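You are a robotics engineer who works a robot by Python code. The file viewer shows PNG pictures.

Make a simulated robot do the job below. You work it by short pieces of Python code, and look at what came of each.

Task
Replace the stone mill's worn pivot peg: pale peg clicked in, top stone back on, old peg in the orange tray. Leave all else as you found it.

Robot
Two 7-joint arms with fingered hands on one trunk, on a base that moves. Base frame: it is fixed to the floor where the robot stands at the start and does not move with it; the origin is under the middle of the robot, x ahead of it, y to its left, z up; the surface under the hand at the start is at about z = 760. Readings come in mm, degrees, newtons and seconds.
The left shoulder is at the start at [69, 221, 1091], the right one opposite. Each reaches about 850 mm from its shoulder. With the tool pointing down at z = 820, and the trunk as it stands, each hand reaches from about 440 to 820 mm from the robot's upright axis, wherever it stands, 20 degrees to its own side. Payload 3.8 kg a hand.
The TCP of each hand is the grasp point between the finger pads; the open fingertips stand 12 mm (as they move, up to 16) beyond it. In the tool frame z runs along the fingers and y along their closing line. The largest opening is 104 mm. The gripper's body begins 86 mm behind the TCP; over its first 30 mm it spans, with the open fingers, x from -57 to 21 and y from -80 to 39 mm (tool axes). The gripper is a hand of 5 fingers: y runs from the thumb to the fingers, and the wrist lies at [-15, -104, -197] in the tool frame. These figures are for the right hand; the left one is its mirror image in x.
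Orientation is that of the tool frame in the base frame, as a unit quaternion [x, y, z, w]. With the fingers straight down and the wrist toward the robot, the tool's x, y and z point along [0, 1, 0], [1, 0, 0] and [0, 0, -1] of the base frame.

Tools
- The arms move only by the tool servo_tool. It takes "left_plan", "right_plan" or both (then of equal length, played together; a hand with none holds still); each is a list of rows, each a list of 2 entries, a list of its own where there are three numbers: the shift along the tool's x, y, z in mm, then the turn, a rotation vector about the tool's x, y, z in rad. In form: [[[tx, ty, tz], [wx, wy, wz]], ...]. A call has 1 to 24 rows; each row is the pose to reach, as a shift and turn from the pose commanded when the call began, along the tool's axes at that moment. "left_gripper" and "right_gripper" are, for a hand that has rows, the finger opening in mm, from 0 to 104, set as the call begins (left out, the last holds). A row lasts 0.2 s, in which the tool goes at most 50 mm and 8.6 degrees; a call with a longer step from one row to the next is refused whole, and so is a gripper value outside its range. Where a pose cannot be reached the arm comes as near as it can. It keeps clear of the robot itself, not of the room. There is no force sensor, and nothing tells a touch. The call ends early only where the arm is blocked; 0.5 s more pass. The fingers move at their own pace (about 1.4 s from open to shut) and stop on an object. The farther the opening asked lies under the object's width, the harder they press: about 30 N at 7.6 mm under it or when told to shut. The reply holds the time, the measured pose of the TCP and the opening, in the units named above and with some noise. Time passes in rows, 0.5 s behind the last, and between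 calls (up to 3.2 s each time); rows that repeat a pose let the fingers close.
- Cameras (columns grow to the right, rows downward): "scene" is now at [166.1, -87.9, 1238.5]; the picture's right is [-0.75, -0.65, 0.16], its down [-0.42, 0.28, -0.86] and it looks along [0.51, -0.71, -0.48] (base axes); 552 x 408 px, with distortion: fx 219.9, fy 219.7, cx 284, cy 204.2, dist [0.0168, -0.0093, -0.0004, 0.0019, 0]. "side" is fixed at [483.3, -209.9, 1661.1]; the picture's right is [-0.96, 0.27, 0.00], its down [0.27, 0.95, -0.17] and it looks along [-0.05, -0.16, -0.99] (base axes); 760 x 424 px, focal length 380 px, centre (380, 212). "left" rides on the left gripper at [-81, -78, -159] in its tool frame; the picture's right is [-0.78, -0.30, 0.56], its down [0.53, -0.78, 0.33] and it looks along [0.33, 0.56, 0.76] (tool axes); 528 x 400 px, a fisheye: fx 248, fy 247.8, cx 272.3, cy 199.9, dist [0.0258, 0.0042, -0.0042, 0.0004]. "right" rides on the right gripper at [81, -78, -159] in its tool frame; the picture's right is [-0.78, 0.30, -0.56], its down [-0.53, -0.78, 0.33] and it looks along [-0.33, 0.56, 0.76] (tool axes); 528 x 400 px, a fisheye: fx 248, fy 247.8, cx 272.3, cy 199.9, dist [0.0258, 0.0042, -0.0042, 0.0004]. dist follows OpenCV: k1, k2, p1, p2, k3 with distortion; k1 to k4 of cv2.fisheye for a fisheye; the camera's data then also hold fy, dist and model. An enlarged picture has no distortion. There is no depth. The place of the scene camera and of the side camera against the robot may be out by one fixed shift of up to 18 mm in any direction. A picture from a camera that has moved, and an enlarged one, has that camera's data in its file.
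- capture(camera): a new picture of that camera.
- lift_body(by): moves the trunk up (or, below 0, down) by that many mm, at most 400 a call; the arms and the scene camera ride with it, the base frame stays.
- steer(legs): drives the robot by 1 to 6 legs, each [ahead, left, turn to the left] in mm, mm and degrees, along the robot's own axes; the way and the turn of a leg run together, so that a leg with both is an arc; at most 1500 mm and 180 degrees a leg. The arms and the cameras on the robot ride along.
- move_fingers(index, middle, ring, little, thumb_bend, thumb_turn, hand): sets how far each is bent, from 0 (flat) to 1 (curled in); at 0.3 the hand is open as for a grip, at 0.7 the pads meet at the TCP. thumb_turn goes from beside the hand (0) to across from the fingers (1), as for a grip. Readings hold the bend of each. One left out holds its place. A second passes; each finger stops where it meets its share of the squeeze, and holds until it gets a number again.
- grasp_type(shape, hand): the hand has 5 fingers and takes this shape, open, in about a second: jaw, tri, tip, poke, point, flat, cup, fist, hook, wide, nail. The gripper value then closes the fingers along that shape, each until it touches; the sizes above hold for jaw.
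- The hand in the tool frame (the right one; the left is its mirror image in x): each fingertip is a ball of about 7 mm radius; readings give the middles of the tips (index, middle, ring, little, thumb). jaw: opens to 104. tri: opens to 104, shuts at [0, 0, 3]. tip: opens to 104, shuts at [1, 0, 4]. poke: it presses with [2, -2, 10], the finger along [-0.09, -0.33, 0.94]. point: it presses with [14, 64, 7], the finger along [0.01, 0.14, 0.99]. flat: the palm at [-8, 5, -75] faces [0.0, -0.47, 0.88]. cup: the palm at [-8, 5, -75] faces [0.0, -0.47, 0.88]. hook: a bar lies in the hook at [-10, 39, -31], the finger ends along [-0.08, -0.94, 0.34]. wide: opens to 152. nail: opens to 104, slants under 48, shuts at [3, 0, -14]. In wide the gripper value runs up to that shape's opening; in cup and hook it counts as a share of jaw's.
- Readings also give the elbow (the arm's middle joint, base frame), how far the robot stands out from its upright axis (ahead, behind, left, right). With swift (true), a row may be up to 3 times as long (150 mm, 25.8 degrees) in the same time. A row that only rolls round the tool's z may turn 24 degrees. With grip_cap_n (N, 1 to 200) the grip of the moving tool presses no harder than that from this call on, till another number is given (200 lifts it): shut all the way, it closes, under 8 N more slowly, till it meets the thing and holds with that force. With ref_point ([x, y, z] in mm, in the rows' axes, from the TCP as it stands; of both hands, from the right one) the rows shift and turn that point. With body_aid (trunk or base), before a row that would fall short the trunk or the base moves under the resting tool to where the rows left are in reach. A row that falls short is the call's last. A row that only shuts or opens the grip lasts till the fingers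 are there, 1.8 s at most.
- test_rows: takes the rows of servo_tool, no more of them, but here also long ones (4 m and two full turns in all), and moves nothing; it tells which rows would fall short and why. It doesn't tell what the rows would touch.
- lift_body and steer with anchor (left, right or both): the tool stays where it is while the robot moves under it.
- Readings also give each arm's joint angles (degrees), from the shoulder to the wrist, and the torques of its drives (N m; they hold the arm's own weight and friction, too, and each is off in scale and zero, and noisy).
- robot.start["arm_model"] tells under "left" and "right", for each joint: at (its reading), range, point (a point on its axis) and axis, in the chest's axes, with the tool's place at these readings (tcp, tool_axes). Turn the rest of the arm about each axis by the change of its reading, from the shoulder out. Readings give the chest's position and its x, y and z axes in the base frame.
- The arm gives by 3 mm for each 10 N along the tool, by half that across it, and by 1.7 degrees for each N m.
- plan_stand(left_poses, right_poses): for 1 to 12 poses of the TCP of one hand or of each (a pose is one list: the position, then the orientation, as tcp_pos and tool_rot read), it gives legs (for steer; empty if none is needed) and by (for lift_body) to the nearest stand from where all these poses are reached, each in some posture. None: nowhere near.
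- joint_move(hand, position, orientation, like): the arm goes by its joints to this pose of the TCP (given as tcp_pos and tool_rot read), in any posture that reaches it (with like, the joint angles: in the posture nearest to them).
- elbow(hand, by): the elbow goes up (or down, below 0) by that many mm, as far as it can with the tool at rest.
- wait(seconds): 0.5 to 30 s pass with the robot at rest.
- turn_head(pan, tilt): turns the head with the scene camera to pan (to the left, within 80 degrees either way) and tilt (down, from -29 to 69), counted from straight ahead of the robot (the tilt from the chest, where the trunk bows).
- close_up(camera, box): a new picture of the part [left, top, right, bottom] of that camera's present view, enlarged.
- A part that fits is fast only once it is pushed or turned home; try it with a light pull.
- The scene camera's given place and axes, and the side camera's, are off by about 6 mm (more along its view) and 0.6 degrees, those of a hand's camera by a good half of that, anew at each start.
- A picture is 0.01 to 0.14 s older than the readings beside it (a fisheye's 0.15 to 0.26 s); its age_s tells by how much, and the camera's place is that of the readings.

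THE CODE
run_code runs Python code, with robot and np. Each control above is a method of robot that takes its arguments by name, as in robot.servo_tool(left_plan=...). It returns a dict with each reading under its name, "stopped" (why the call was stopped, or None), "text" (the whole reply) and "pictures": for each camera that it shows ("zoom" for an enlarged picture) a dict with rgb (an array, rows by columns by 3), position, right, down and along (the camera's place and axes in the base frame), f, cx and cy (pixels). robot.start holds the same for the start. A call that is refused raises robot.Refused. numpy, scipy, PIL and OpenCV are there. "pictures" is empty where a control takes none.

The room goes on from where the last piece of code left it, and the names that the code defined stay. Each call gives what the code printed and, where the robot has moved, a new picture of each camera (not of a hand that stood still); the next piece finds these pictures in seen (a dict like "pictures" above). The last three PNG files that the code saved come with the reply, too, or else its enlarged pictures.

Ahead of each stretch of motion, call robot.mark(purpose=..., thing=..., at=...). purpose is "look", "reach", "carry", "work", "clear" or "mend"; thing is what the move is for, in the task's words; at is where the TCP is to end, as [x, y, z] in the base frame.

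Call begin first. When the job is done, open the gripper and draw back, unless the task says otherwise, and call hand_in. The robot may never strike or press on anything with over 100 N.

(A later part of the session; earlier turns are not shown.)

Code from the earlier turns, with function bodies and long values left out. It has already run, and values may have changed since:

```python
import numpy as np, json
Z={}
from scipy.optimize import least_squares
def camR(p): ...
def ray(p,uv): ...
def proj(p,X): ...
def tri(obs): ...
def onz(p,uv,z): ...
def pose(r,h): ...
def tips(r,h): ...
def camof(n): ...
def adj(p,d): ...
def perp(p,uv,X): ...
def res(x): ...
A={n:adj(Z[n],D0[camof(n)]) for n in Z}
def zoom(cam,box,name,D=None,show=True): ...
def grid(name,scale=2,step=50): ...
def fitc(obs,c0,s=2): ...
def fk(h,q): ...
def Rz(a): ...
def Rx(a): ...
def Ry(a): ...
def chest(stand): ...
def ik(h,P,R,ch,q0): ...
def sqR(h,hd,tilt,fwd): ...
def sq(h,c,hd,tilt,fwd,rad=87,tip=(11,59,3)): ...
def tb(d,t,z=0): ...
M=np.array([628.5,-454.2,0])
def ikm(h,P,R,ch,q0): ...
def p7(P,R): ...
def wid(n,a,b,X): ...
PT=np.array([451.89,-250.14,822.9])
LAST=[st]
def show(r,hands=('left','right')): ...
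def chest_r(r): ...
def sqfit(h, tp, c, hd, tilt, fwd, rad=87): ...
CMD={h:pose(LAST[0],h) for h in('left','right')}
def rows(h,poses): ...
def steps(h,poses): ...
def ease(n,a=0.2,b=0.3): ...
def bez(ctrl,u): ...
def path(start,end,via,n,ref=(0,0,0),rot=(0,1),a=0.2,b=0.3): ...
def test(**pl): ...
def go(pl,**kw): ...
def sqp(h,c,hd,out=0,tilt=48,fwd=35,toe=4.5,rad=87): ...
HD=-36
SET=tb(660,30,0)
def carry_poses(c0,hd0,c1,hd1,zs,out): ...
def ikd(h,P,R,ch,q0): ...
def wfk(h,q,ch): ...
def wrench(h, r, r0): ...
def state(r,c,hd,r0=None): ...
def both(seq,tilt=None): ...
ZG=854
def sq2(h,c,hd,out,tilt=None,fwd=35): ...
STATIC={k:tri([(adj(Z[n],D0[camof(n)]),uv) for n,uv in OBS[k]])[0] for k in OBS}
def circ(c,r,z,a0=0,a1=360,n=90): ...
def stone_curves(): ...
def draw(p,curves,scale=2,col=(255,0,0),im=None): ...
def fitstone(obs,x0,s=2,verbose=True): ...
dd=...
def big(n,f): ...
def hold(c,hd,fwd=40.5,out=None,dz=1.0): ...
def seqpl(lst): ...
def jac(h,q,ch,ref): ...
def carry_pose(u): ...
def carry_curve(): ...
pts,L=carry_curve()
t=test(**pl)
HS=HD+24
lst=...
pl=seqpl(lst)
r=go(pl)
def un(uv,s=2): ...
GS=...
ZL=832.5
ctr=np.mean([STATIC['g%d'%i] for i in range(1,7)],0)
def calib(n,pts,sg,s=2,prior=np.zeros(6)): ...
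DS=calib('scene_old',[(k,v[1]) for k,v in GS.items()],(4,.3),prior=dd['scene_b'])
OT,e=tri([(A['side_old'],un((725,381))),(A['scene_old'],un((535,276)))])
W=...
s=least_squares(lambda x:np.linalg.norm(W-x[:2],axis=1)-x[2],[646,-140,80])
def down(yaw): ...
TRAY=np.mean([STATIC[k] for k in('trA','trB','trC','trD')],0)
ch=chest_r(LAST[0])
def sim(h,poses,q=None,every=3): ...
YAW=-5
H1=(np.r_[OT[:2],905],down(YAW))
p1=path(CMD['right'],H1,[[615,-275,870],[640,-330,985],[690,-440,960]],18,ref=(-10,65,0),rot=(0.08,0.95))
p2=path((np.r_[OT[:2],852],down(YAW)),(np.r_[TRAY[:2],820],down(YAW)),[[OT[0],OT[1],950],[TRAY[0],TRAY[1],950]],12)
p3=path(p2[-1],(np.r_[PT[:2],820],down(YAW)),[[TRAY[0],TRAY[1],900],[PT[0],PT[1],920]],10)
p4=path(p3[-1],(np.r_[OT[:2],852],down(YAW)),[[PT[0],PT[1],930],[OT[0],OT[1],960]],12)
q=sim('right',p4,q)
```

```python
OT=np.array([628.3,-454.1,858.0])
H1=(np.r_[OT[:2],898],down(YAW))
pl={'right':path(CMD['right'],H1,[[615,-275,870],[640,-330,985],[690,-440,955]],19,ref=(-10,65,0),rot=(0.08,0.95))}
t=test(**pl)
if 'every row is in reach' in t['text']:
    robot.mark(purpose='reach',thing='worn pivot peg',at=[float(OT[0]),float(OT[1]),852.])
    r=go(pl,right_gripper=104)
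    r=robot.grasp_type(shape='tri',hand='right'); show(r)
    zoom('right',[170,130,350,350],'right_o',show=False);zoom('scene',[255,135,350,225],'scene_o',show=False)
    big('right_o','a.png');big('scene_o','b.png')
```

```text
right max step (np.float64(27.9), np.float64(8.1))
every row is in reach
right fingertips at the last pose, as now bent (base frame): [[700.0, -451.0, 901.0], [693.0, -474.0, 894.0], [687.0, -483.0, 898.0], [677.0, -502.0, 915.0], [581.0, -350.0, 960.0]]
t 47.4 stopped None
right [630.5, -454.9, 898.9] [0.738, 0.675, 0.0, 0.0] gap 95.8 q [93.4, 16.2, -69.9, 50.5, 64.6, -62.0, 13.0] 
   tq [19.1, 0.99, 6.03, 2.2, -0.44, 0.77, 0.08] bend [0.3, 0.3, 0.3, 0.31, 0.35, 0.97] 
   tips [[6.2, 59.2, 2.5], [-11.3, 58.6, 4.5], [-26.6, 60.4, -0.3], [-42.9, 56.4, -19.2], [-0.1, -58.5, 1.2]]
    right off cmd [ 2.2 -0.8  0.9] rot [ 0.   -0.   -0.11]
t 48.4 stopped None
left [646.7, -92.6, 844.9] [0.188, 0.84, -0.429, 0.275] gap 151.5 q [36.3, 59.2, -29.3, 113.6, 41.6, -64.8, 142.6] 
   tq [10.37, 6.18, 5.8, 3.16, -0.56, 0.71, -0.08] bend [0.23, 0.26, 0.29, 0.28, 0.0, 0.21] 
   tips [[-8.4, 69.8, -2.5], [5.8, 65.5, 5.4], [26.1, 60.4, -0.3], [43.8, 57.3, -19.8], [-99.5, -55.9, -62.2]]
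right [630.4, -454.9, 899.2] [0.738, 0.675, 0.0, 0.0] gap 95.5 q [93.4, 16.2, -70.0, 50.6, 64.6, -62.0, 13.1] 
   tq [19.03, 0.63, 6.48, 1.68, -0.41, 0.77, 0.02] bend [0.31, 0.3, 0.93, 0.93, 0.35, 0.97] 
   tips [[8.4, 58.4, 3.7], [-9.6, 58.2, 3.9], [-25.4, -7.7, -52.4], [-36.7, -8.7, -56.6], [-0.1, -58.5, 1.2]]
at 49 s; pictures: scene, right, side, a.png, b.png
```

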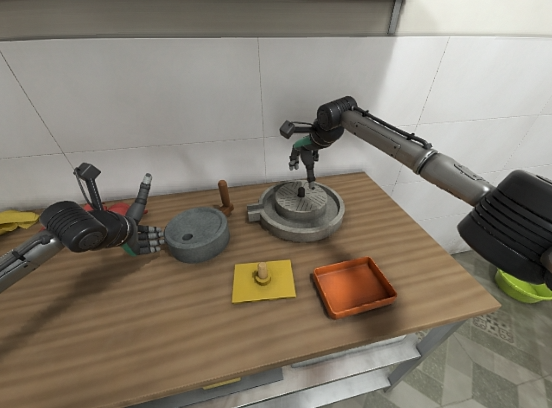

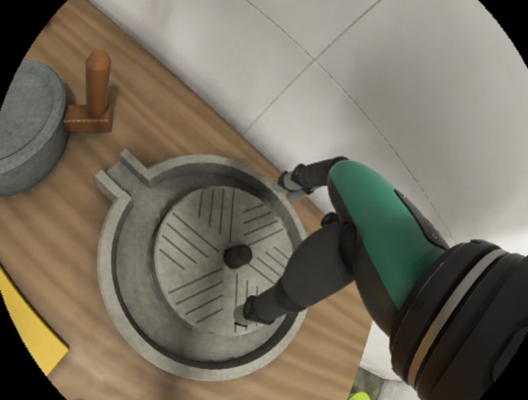

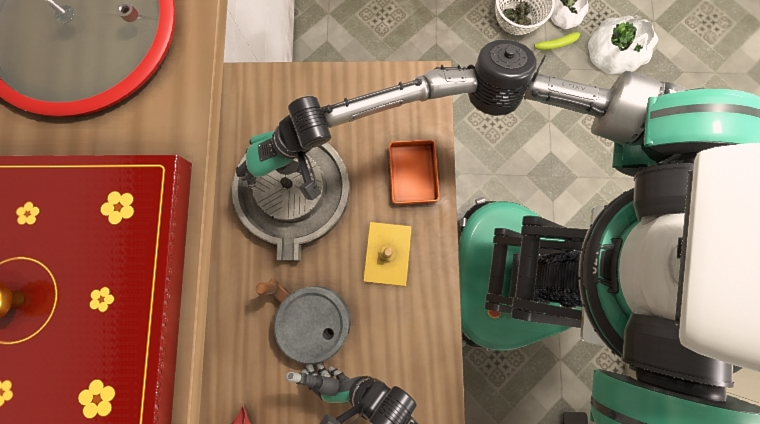

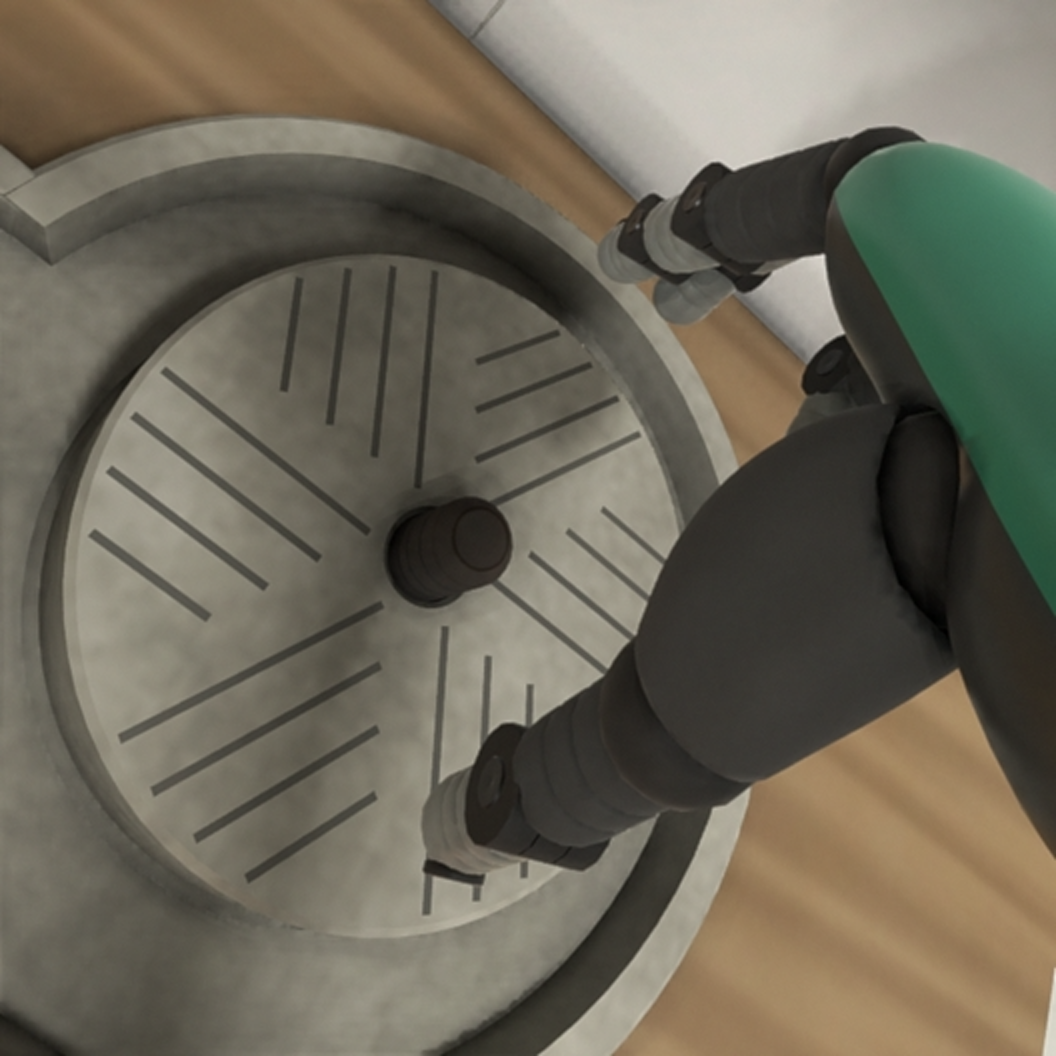

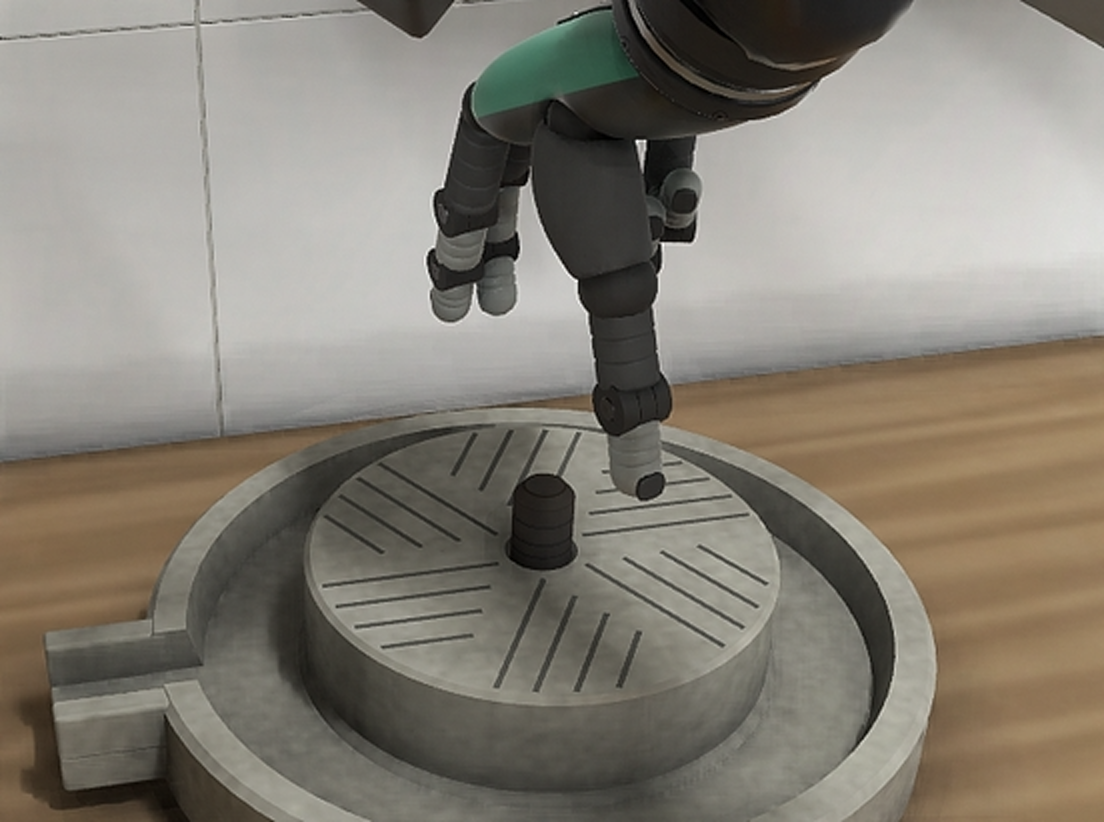

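```python
STATIC['h1']=2*ctr-STATIC['h4']; STATIC['h5']=2*ctr-STATIC['h2']; STATIC['h6']=2*ctr-STATIC['h3']
DR=calib('right_o',[('g4',(163,371)),('g5',(434,271)),('g6',(639,435)),('g3',(120,739)),('g2',(427,914)),('h4',(368,532)),('h3',(382,605)),('h2',(444,627)),('h5',(418,487))],(4,.5))
DS=calib('scene_o',[('g1',(747,515)),('g2',(723,646)),('g3',(498,687)),('g4',(324,586)),('g5',(380,464)),('g6',(579,434)),('h2',(587,565)),('h3',(543,579)),('h4',(497,564))],(3,.2),prior=DS)
print('old top',tri([(A['right_o'],un((480,537))),(A['scene_o'],un((544,485)))]))
T=tips(LAST[0],'right')
for i,a,b in[(0,(627,253),(450,304)),(1,(680,298),(497,297)),(4,(458,823),(634,476))]:
    X,e=tri([(A['right_o'],un(a)),(A['scene_o'],un(b))]); print(i,X,e,'minus reading',X-T[i])
P,R=pose(LAST[0],'right'); print('cam adj in tool',R.T@DR[:3],R.T@DR[3:])
```

```text
right_o adj [-1.59  2.75  4.54  0.02 -0.1  -0.23] max res mm 0.3389457901911186
scene_o adj [-11.29   4.01   1.67   0.23  -0.34  -0.08] max res mm 0.5299356133599531
old top (array([ 628.22, -453.49,  858.43]), [0.1, 0.1])
0 [ 687.77 -450.59  897.19] [0.3, 0.3] minus reading [-1.54  1.14  1.69]
1 [ 684.25 -466.55  897.58] [0.1, 0.1] minus reading [-3.27  3.09  2.28]
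4 [ 569.74 -446.83  898.  ] [0.2, 0.2] minus reading [-2.39  2.96  0.  ]
cam adj in tool [ 2.6  -1.83 -4.54] [-0.1   0.03  0.23]
at 49 s; pictures: none, as the robot has not moved
```

```python
G1=(np.array([628.2,-455.1,850.5]),down(YAW))
robot.mark(purpose='reach',thing='worn pivot peg',at=[float(x) for x in G1[0]])
r=go({'right':path(CMD['right'],G1,[],5,b=.5)},right_gripper=40); OPEN=r
r=go({'right':[G1]},right_gripper=0)
print('force',wrench('right',r,OPEN))
zoom('right',[200,160,340,330],'right_o',show=False);zoom('scene',[275,160,330,215],'scene_o',show=False)
big('right_o','a.png');big('scene_o','b.png')
```

```text
t 50.3 stopped None
right [628.6, -454.4, 850.5] [0.738, 0.675, 0.0, 0.0] gap 37.7 q [89.8, 16.4, -72.4, 50.0, 64.1, -57.0, 13.4] 
   tq [18.81, 1.42, 6.38, 2.05, -0.5, 0.67, 0.09] bend [0.56, 0.55, 0.95, 0.96, 0.56, 1.0] 
   tips [[8.1, 25.3, 3.6], [-9.2, 26.7, 3.9], [-24.6, -7.1, -55.3], [-35.6, -7.8, -61.9], [0.3, -25.3, 3.2]]
    right off cmd [0.4 0.7 0. ] rot [ 0.   -0.   -0.11]
t 51.8 stopped None
right [628.7, -454.2, 850.2] [0.738, 0.675, 0.0, 0.0] gap 13.2 q [89.8, 16.4, -72.4, 50.0, 64.1, -57.0, 13.4] 
   tq [18.76, 1.76, 6.3, 2.19, -0.6, 0.65, 0.05] bend [0.66, 0.67, 0.96, 0.97, 0.64, 1.0] 
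   tips [[8.9, 12.0, 4.4], [-10.5, 10.0, 3.8], [-24.7, -7.6, -57.2], [-35.4, -8.2, -62.8], [0.1, -14.4, 3.1]]
    right off cmd [ 0.5  0.9 -0.3] rot [ 0.    0.   -0.11]
force [-0.91 -0.07  0.24]
at 52 s; pictures: scene, right, side, a.png, b.png
```

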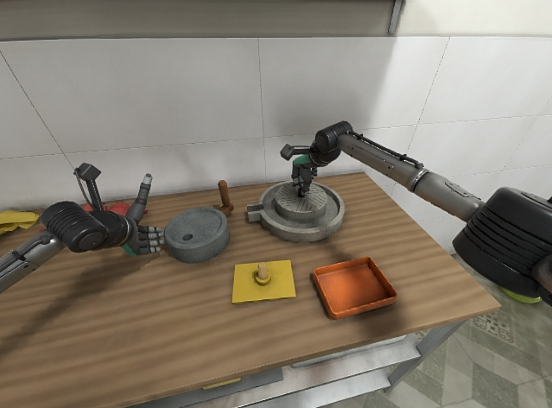

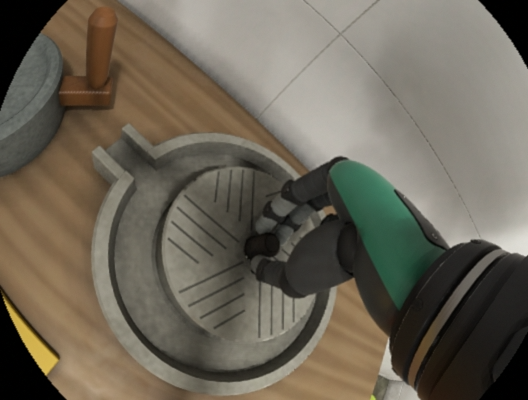

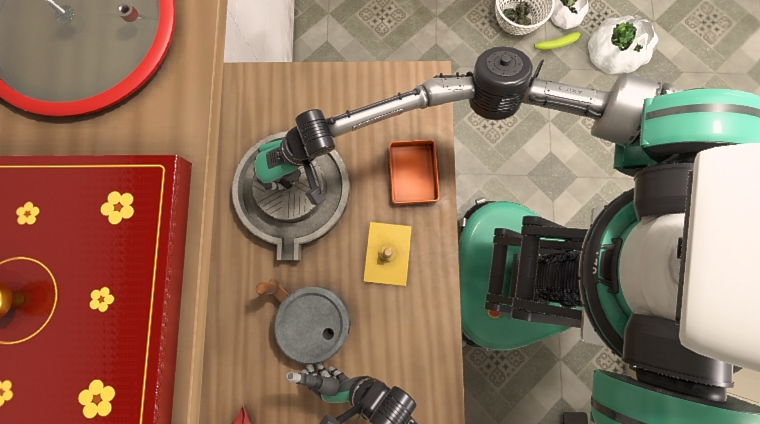

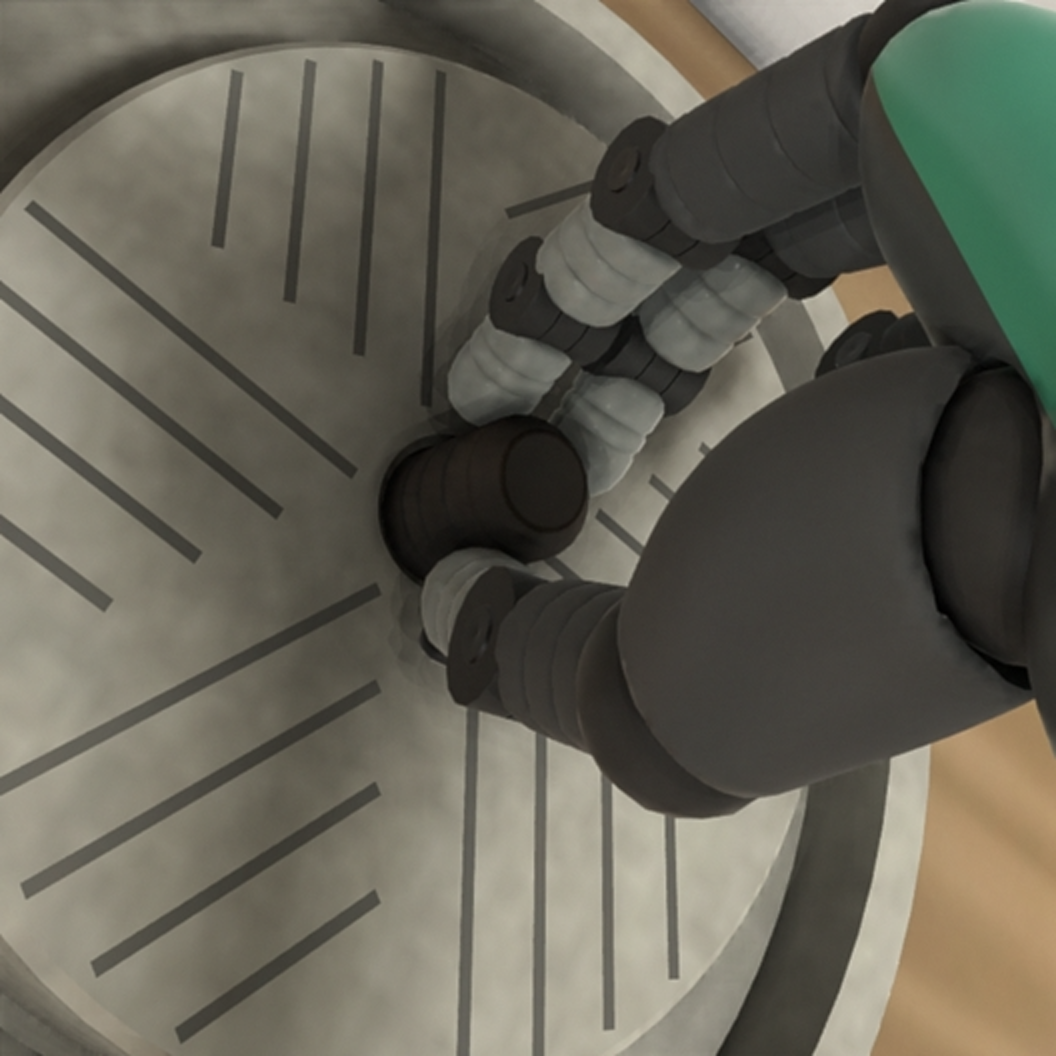

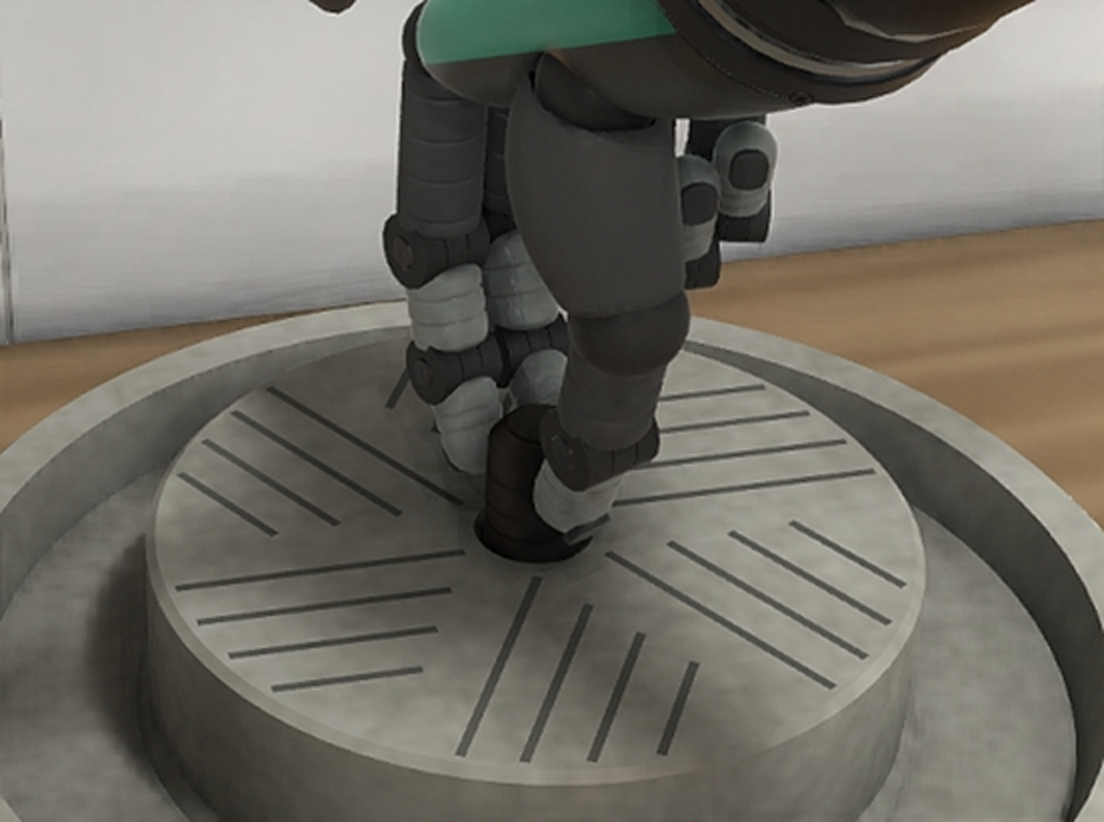

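```python
GRIP_OLD=r; Z['right_oldgrip']=Z['right_o']
U1=(G1[0]+[0,0,52],G1[1])
robot.mark(purpose='work',thing='worn pivot peg',at=[float(x) for x in U1[0]])
r=go({'right':[(G1[0]+[0,0,z],G1[1]) for z in(3,7,12,18,25,33,41,48,52)]})
print('force',wrench('right',r,OPEN))
zoom('right',[200,160,340,330],'right_o',show=False);zoom('scene',[270,145,335,210],'scene_o',show=False)
big('right_o','a.png');big('scene_o','b.png')
```

```text
t 54.4 stopped None
right [630.0, -455.4, 902.1] [0.738, 0.675, 0.0, 0.0] gap 9.4 q [93.8, 16.4, -70.1, 50.7, 65.0, -62.2, 13.0] 
   tq [18.97, 0.29, 6.05, 2.15, -0.4, 0.69, 0.04] bend [0.65, 0.67, 1.0, 1.0, 0.64, 1.0] 
   tips [[8.7, 12.1, 5.5], [-9.9, 10.2, 3.7], [-25.7, -3.7, -66.1], [-37.2, -4.0, -70.8], [0.5, -14.4, 2.0]]
    right off cmd [ 1.8 -0.3 -0.4] rot [ 0.    0.   -0.11]
force [ 1.48  0.8  -0.39]
at 54 s; pictures: scene, right, side, a.png, b.png
```

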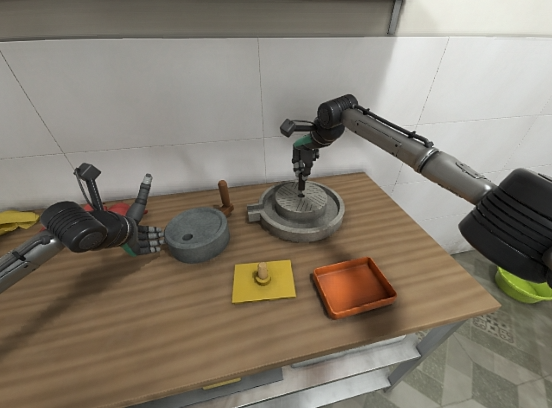

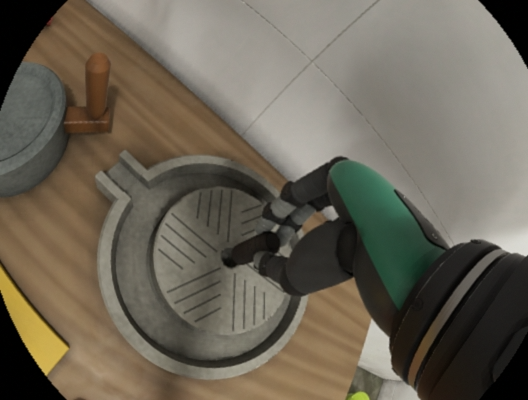

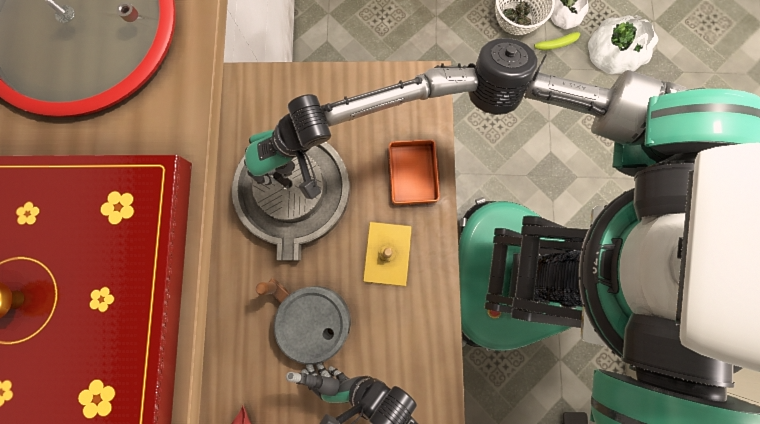

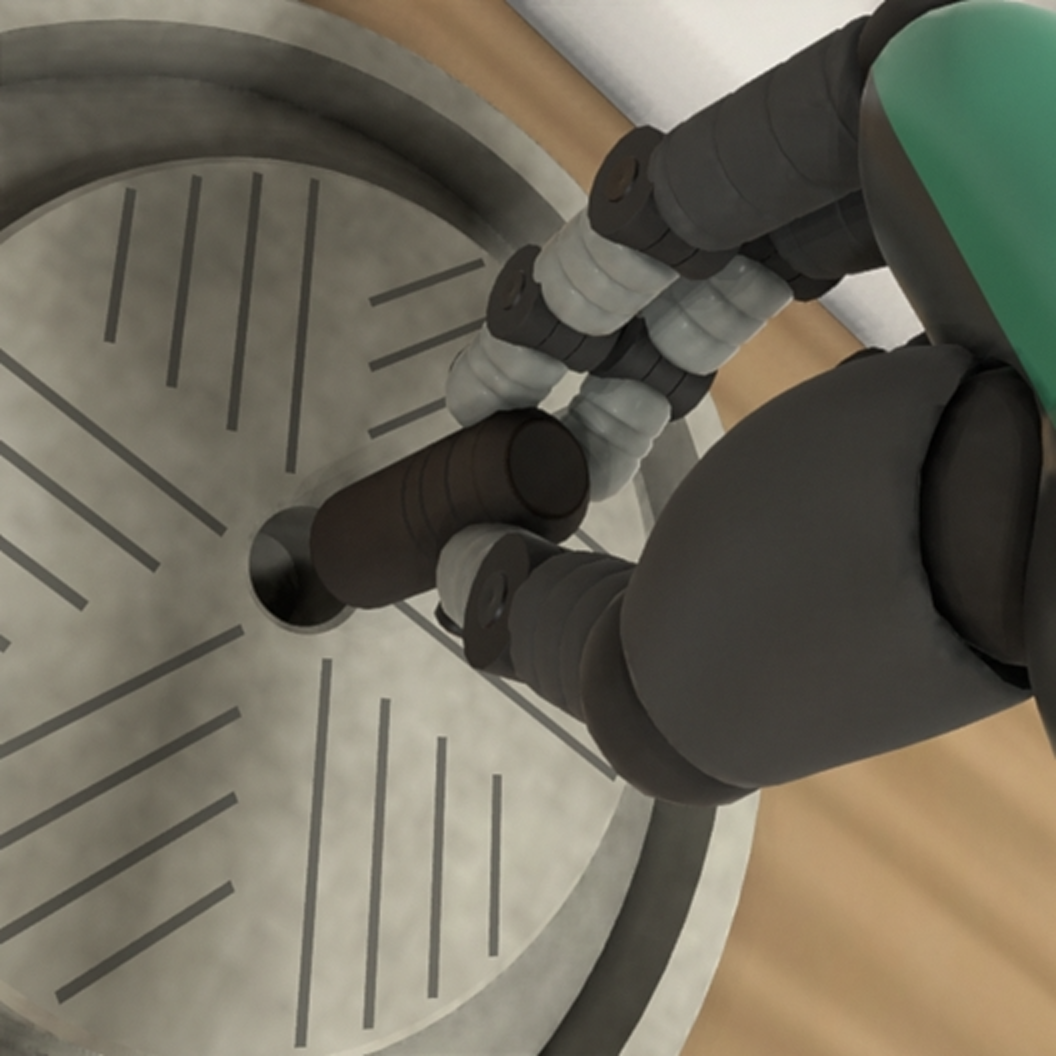

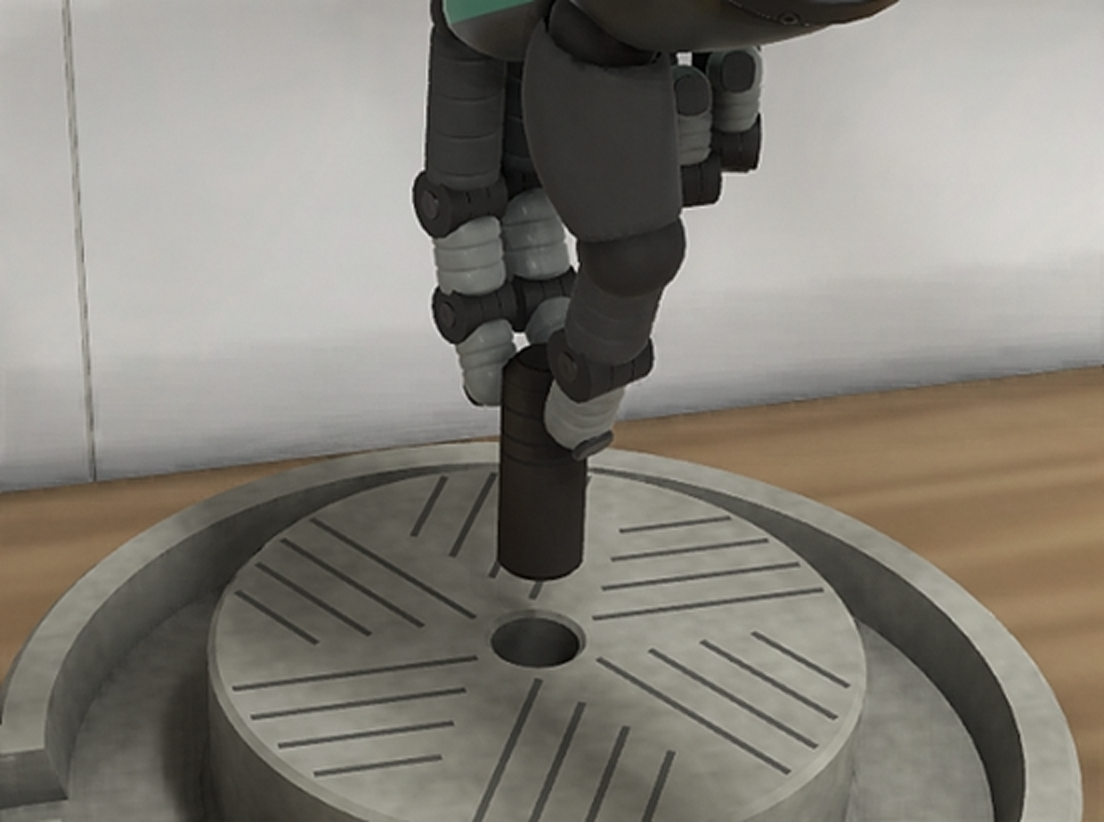

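```python
Z['right_oldout']=Z['right_o']; Z['scene_oldout']=Z['scene_o']; OUT_OLD=r
TD=(np.array([352.,-408.,811.5]),down(YAW))
pl={'right':path(CMD['right'],TD,[[560,-445,915],[360,-410,925],[352,-408,880]],13,a=.2,b=.4)}
sim('right',pl['right']); t=test(**pl)
if 'every row is in reach' in t['text']:
    robot.mark(purpose='carry',thing='old peg',at=[float(x) for x in TD[0]])
    r=go(pl)
    zoom('right',[170,140,350,350],'right_o',show=False);zoom('scene',[300,230,405,325],'scene_o',show=False)
    big('right_o','a.png');big('scene_o','b.png')
```

```text
0 [ 621. -454.  904.] [ 93.  19. -70.  55.  64. -63.  15.] 0.0 elbow [ 190. -480. 1058.]
3 [ 529. -439.  911.] [ 89.  38. -70.  89.  62. -69.  29.] 0.0 elbow [ 116. -544. 1047.]
6 [ 420. -420.  902.] [ 84.  56. -69. 117.  61. -71.  40.] 0.0 elbow [  29. -580. 1045.]
9 [ 354. -408.  844.] [ 76.  67. -72. 131.  52. -65.  47.] 0.0 elbow [ -32. -587. 1039.]
12 [ 352. -408.  812.] [ 72.  67. -75. 130.  47. -61.  49.] 0.0 elbow [ -34. -585. 1030.]
right max step (np.float64(37.2), np.float64(0.0))
every row is in reach
right fingertips at the last pose, as now bent (base frame): [[365.0, -400.0, 806.0], [362.0, -419.0, 807.0], [346.0, -433.0, 877.0], [344.0, -444.0, 882.0], [338.0, -407.0, 809.0]]
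t 57.5 stopped None
right [351.9, -408.4, 813.6] [0.738, 0.675, 0.002, 0.001] gap 10.1 q [74.2, 67.5, -76.3, 129.9, 47.3, -60.7, 49.1] 
   tq [8.48, 3.55, 6.41, 1.27, -0.66, 0.27, 0.03] bend [0.66, 0.67, 1.0, 1.0, 0.64, 1.0] 
   tips [[9.0, 11.3, 4.3], [-8.9, 12.2, 4.1], [-25.7, -3.7, -66.1], [-37.2, -4.0, -70.8], [-0.7, -14.2, 1.5]]
    right off cmd [-0.1 -0.4  2.1] rot [ 0.07 -0.25 -0.11]
at 57 s; pictures: scene, right, side, a.png, b.png
```

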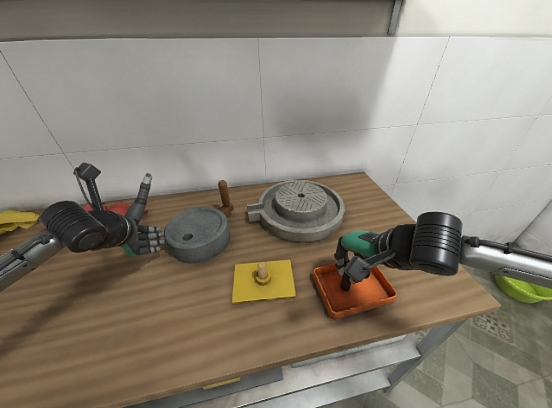

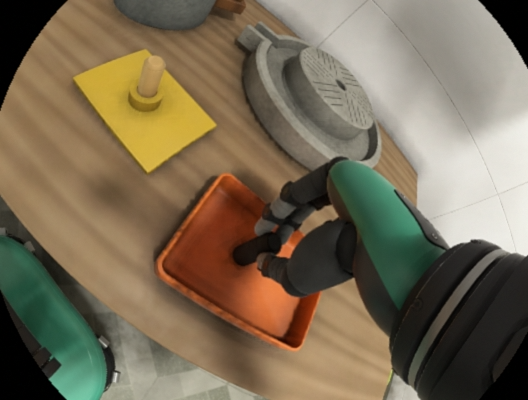

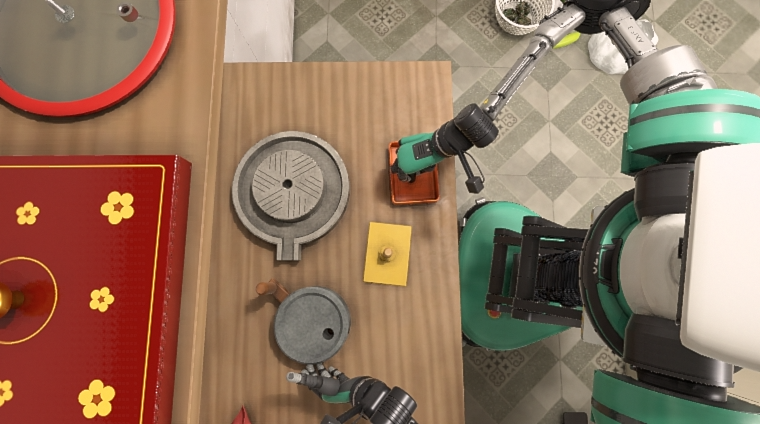

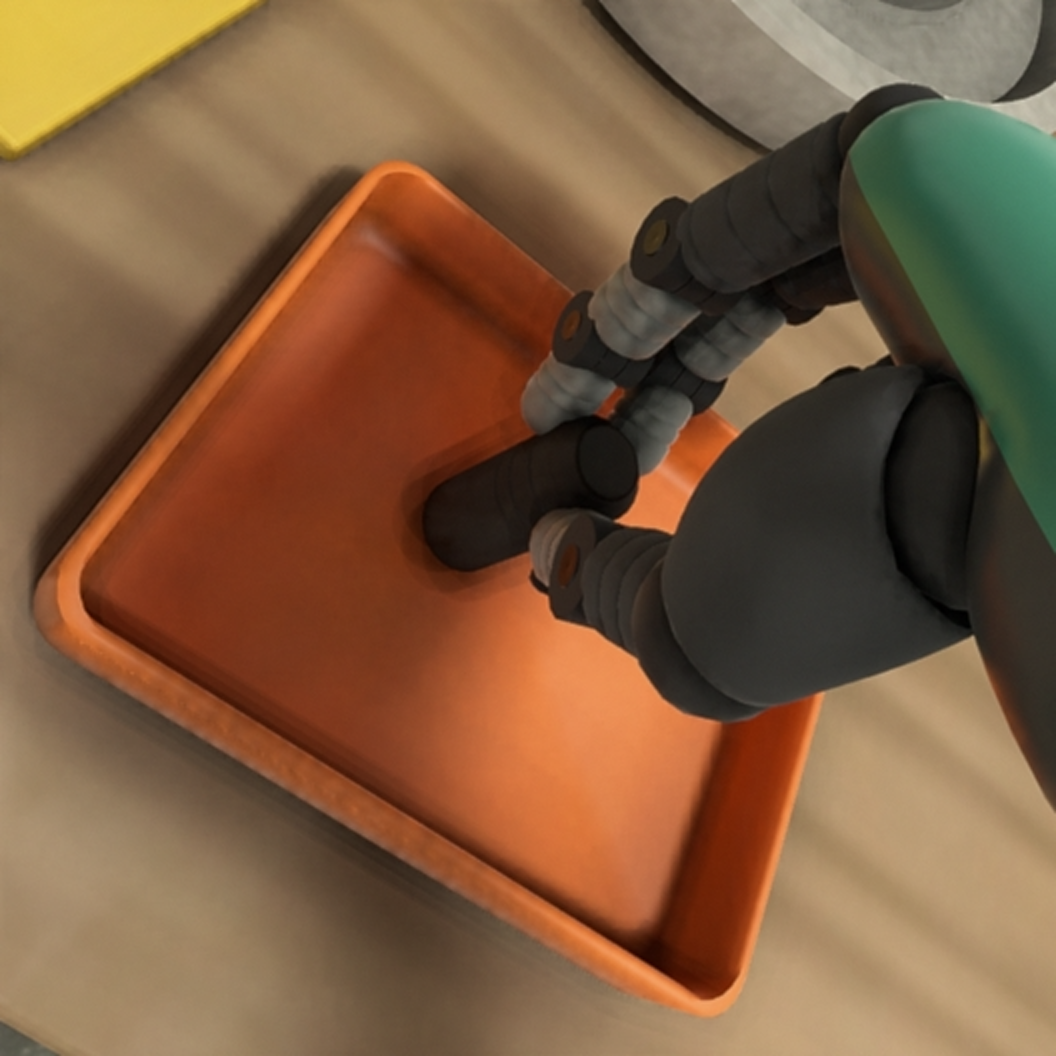

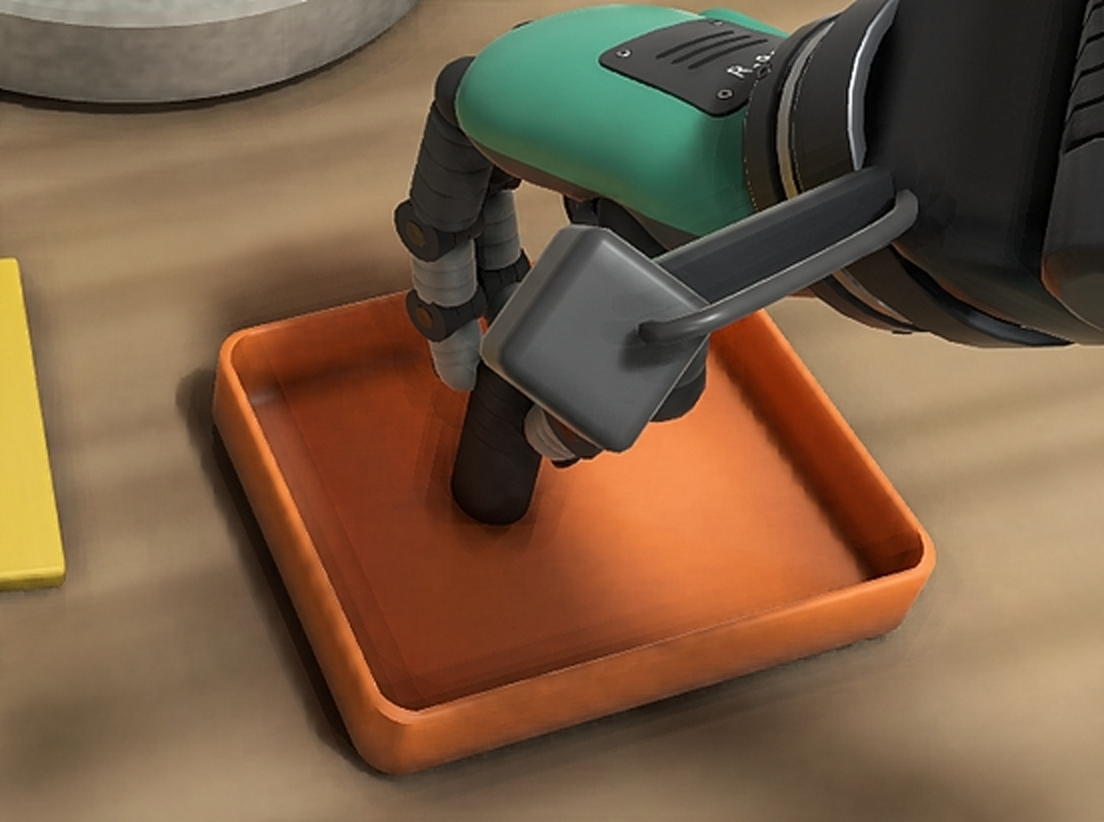

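```python
robot.mark(purpose='clear',thing='old peg',at=[float(x) for x in TD[0]])
r=go({'right':[TD]},right_gripper=46)
G2=(np.array([451.8,-251.4,815.4]),down(YAW))
pl={'right':path(CMD['right'],G2,[[352,-408,885],[362,-392,885],[442,-266,890],[451.8,-251.4,885]],13,a=.2,b=.35)}
print([np.round(p[0]) for p in pl['right']])
robot.mark(purpose='reach',thing='pale peg',at=[float(x) for x in G2[0]])
r=go(pl); OPEN2=r
zoom('right',[200,160,340,330],'right_o',show=False);zoom('scene',[225,230,405,325],'scene_o',show=False)
big('right_o','a.png');big('scene_o','b.png')
```

```text
t 59.2 stopped None
right [350.2, -408.0, 811.7] [0.738, 0.675, 0.0, -0.001] gap 46.7 q [74.1, 67.5, -76.3, 129.9, 47.3, -60.8, 49.1] 
   tq [9.81, 3.62, 7.43, 1.65, -0.76, 0.47, 0.04] bend [0.52, 0.53, 0.96, 0.96, 0.5, 1.0] 
   tips [[8.9, 30.1, 4.5], [-9.0, 29.9, 4.3], [-24.9, -7.9, -56.8], [-35.7, -8.5, -61.6], [-0.4, -31.2, 2.9]]
    right off cmd [-1.8  0.   0.2] rot [ 0.08  0.08 -0.11]
[array([ 352., -408.,  817.]), array([ 353., -407.,  834.]), array([ 358., -399.,  858.]), array([ 371., -379.,  874.]), array([ 386., -355.,  880.]), array([ 401., -331.,  882.]), array([ 416., -307.,  881.]), array([ 432., -283.,  876.]), array([ 445., -262.,  863.]), array([ 450., -254.,  844.]), array([ 452., -252.,  828.]), array([ 452., -251.,  819.]), array([ 452., -251.,  815.])]
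t 62.1 stopped None
right [450.4, -251.4, 814.7] [0.738, 0.675, 0.0, -0.001] gap 46.8 q [79.7, 29.7, -81.3, 112.7, 38.8, -76.9, 63.1] 
   tq [12.86, -0.06, 7.97, 2.0, -1.01, 0.34, 0.05] bend [0.52, 0.53, 0.95, 0.96, 0.51, 1.0] 
   tips [[8.9, 30.1, 4.5], [-9.0, 29.9, 4.3], [-25.6, -7.1, -54.9], [-35.7, -8.5, -61.6], [-0.4, -31.2, 2.9]]
    right off cmd [-1.4  0.  -0.7] rot [ 0.08  0.08 -0.11]
at 62 s; pictures: scene, right, side, a.png, b.png
```

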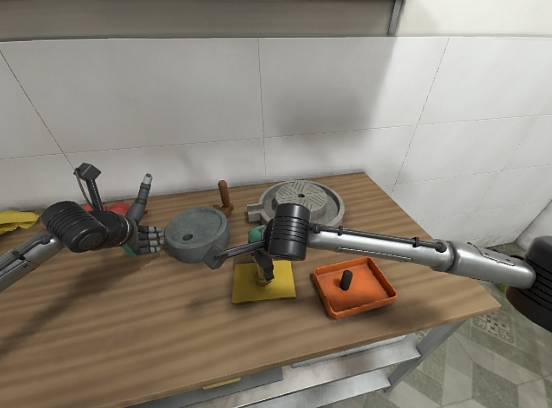

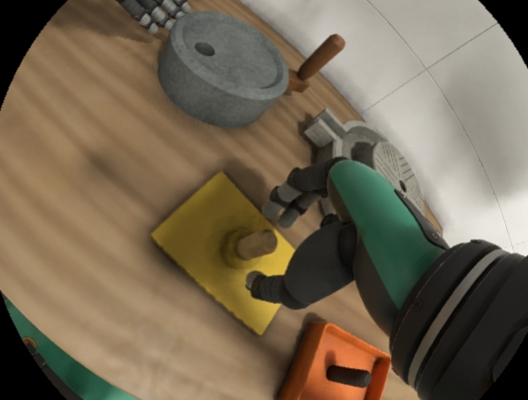

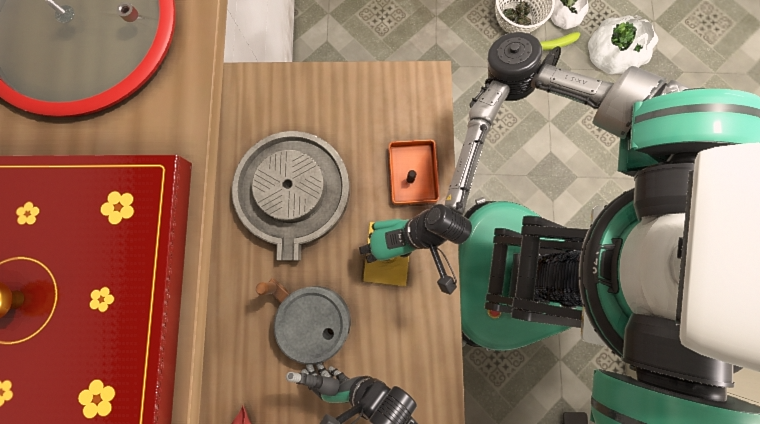

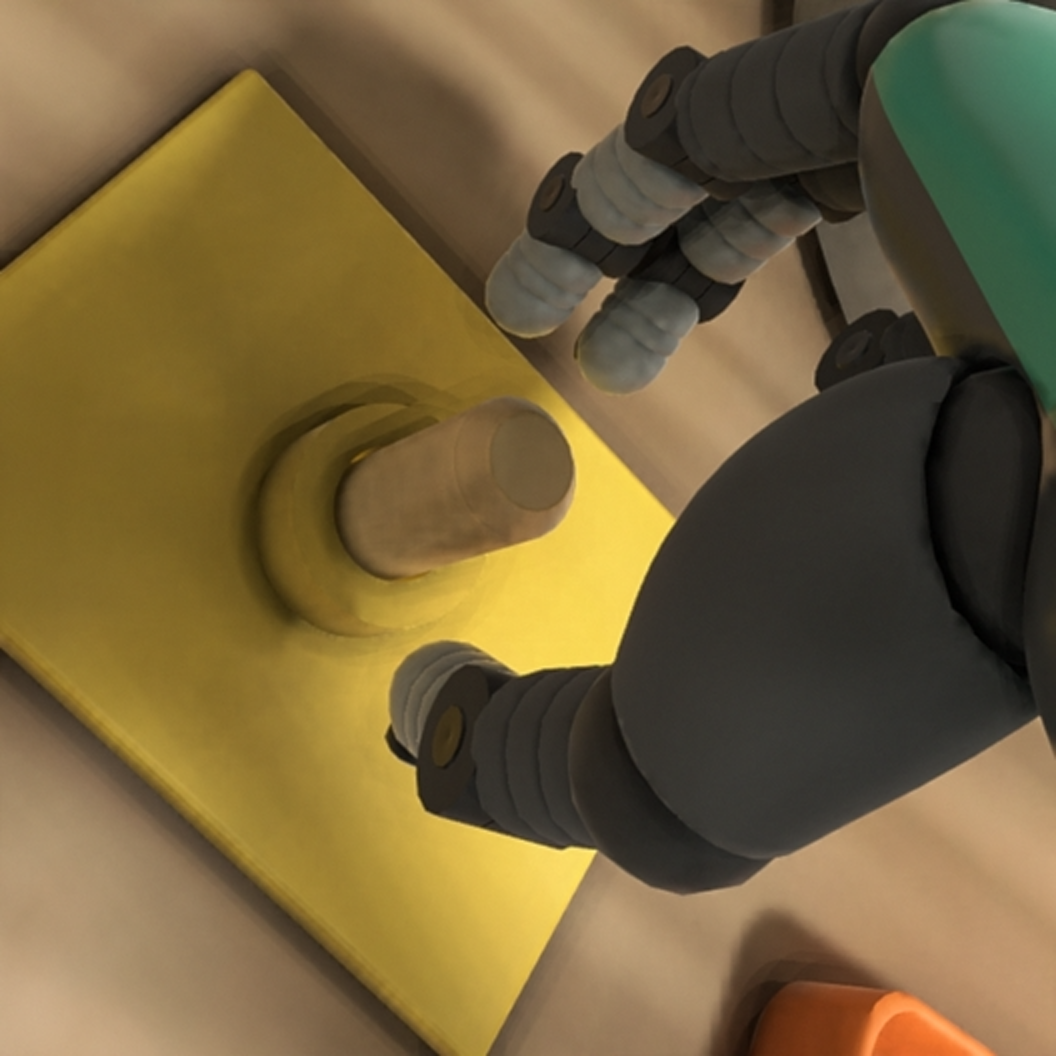

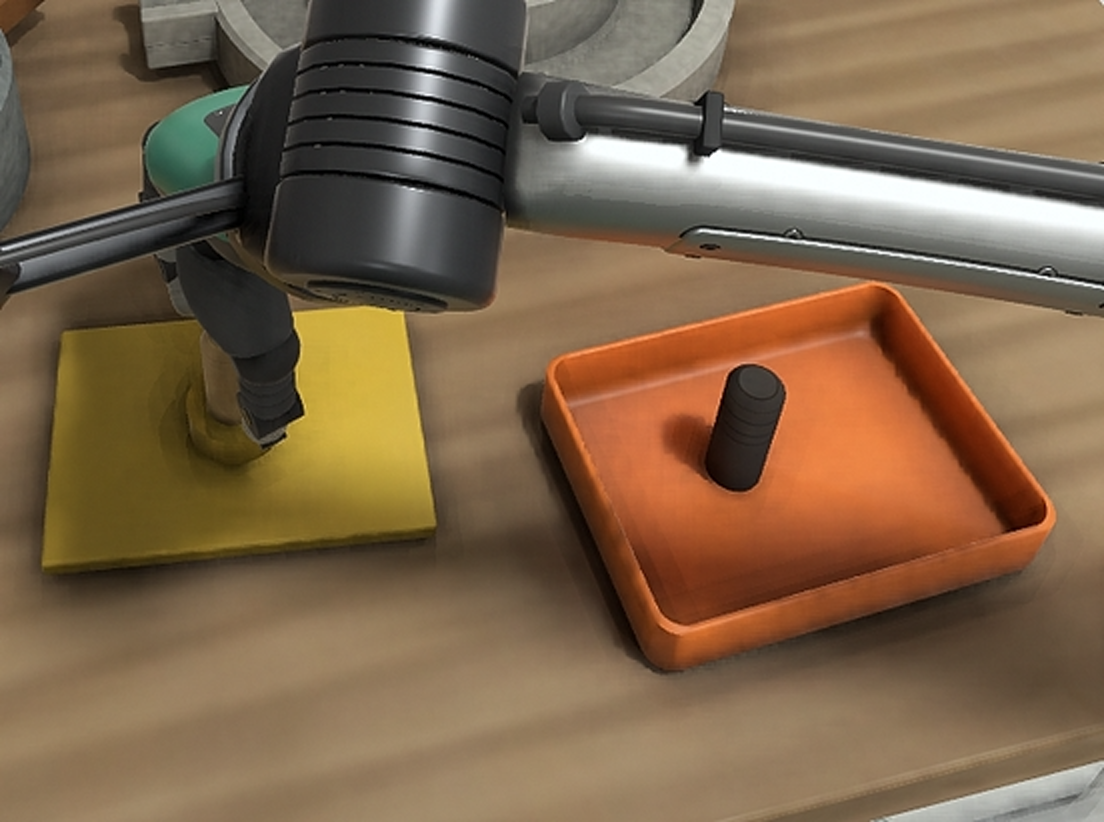

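```python
G2=(G2[0]+[1.0,1.2,0],G2[1])
r=go({'right':[G2]},right_gripper=0)
if 6<r['right_finger_gap']<22:
    H2=(np.array([628.2,-455.1,892.]),down(YAW))
    up=[(G2[0]+[0,0,z],G2[1]) for z in(4,12,24)]
    CM=CMD['right']
    rest=path(up[-1],H2,[G2[0]+[0,0,95],[540,-350,925],[628.2,-455.1,935]],12,a=0.05,b=.4)
    pl={'right':up+rest}; print([np.round(p[0]) for p in pl['right']],steps('right',pl['right']))
    robot.mark(purpose='carry',thing='pale peg',at=[float(x) for x in H2[0]])
    r=go(pl); HOV=r
    zoom('right',[200,160,340,330],'right_o',show=False);zoom('scene',[270,145,335,210],'scene_o',show=False);zoom('side',[255,150,320,215],'side_o',show=False)
    big('right_o','a.png');big('scene_o','b.png');big('side_o','c.png')
```

```text
t 62.8 stopped None
right [451.9, -250.6, 813.6] [0.738, 0.675, 0.0, -0.001] gap 36.0 q [79.7, 29.4, -81.3, 112.3, 38.8, -76.8, 63.0] 
   tq [13.22, -0.08, 7.65, 2.33, -0.93, 0.35, 0.1] bend [0.58, 0.58, 0.95, 0.96, 0.55, 1.0] 
   tips [[9.0, 22.8, 4.6], [-8.8, 22.9, 4.1], [-25.6, -7.1, -54.9], [-35.7, -8.5, -61.6], [0.8, -25.7, 3.1]]
    right off cmd [-0.9 -0.4 -1.8] rot [ 0.08  0.08 -0.11]
at 63 s; pictures: scene, right, side
```

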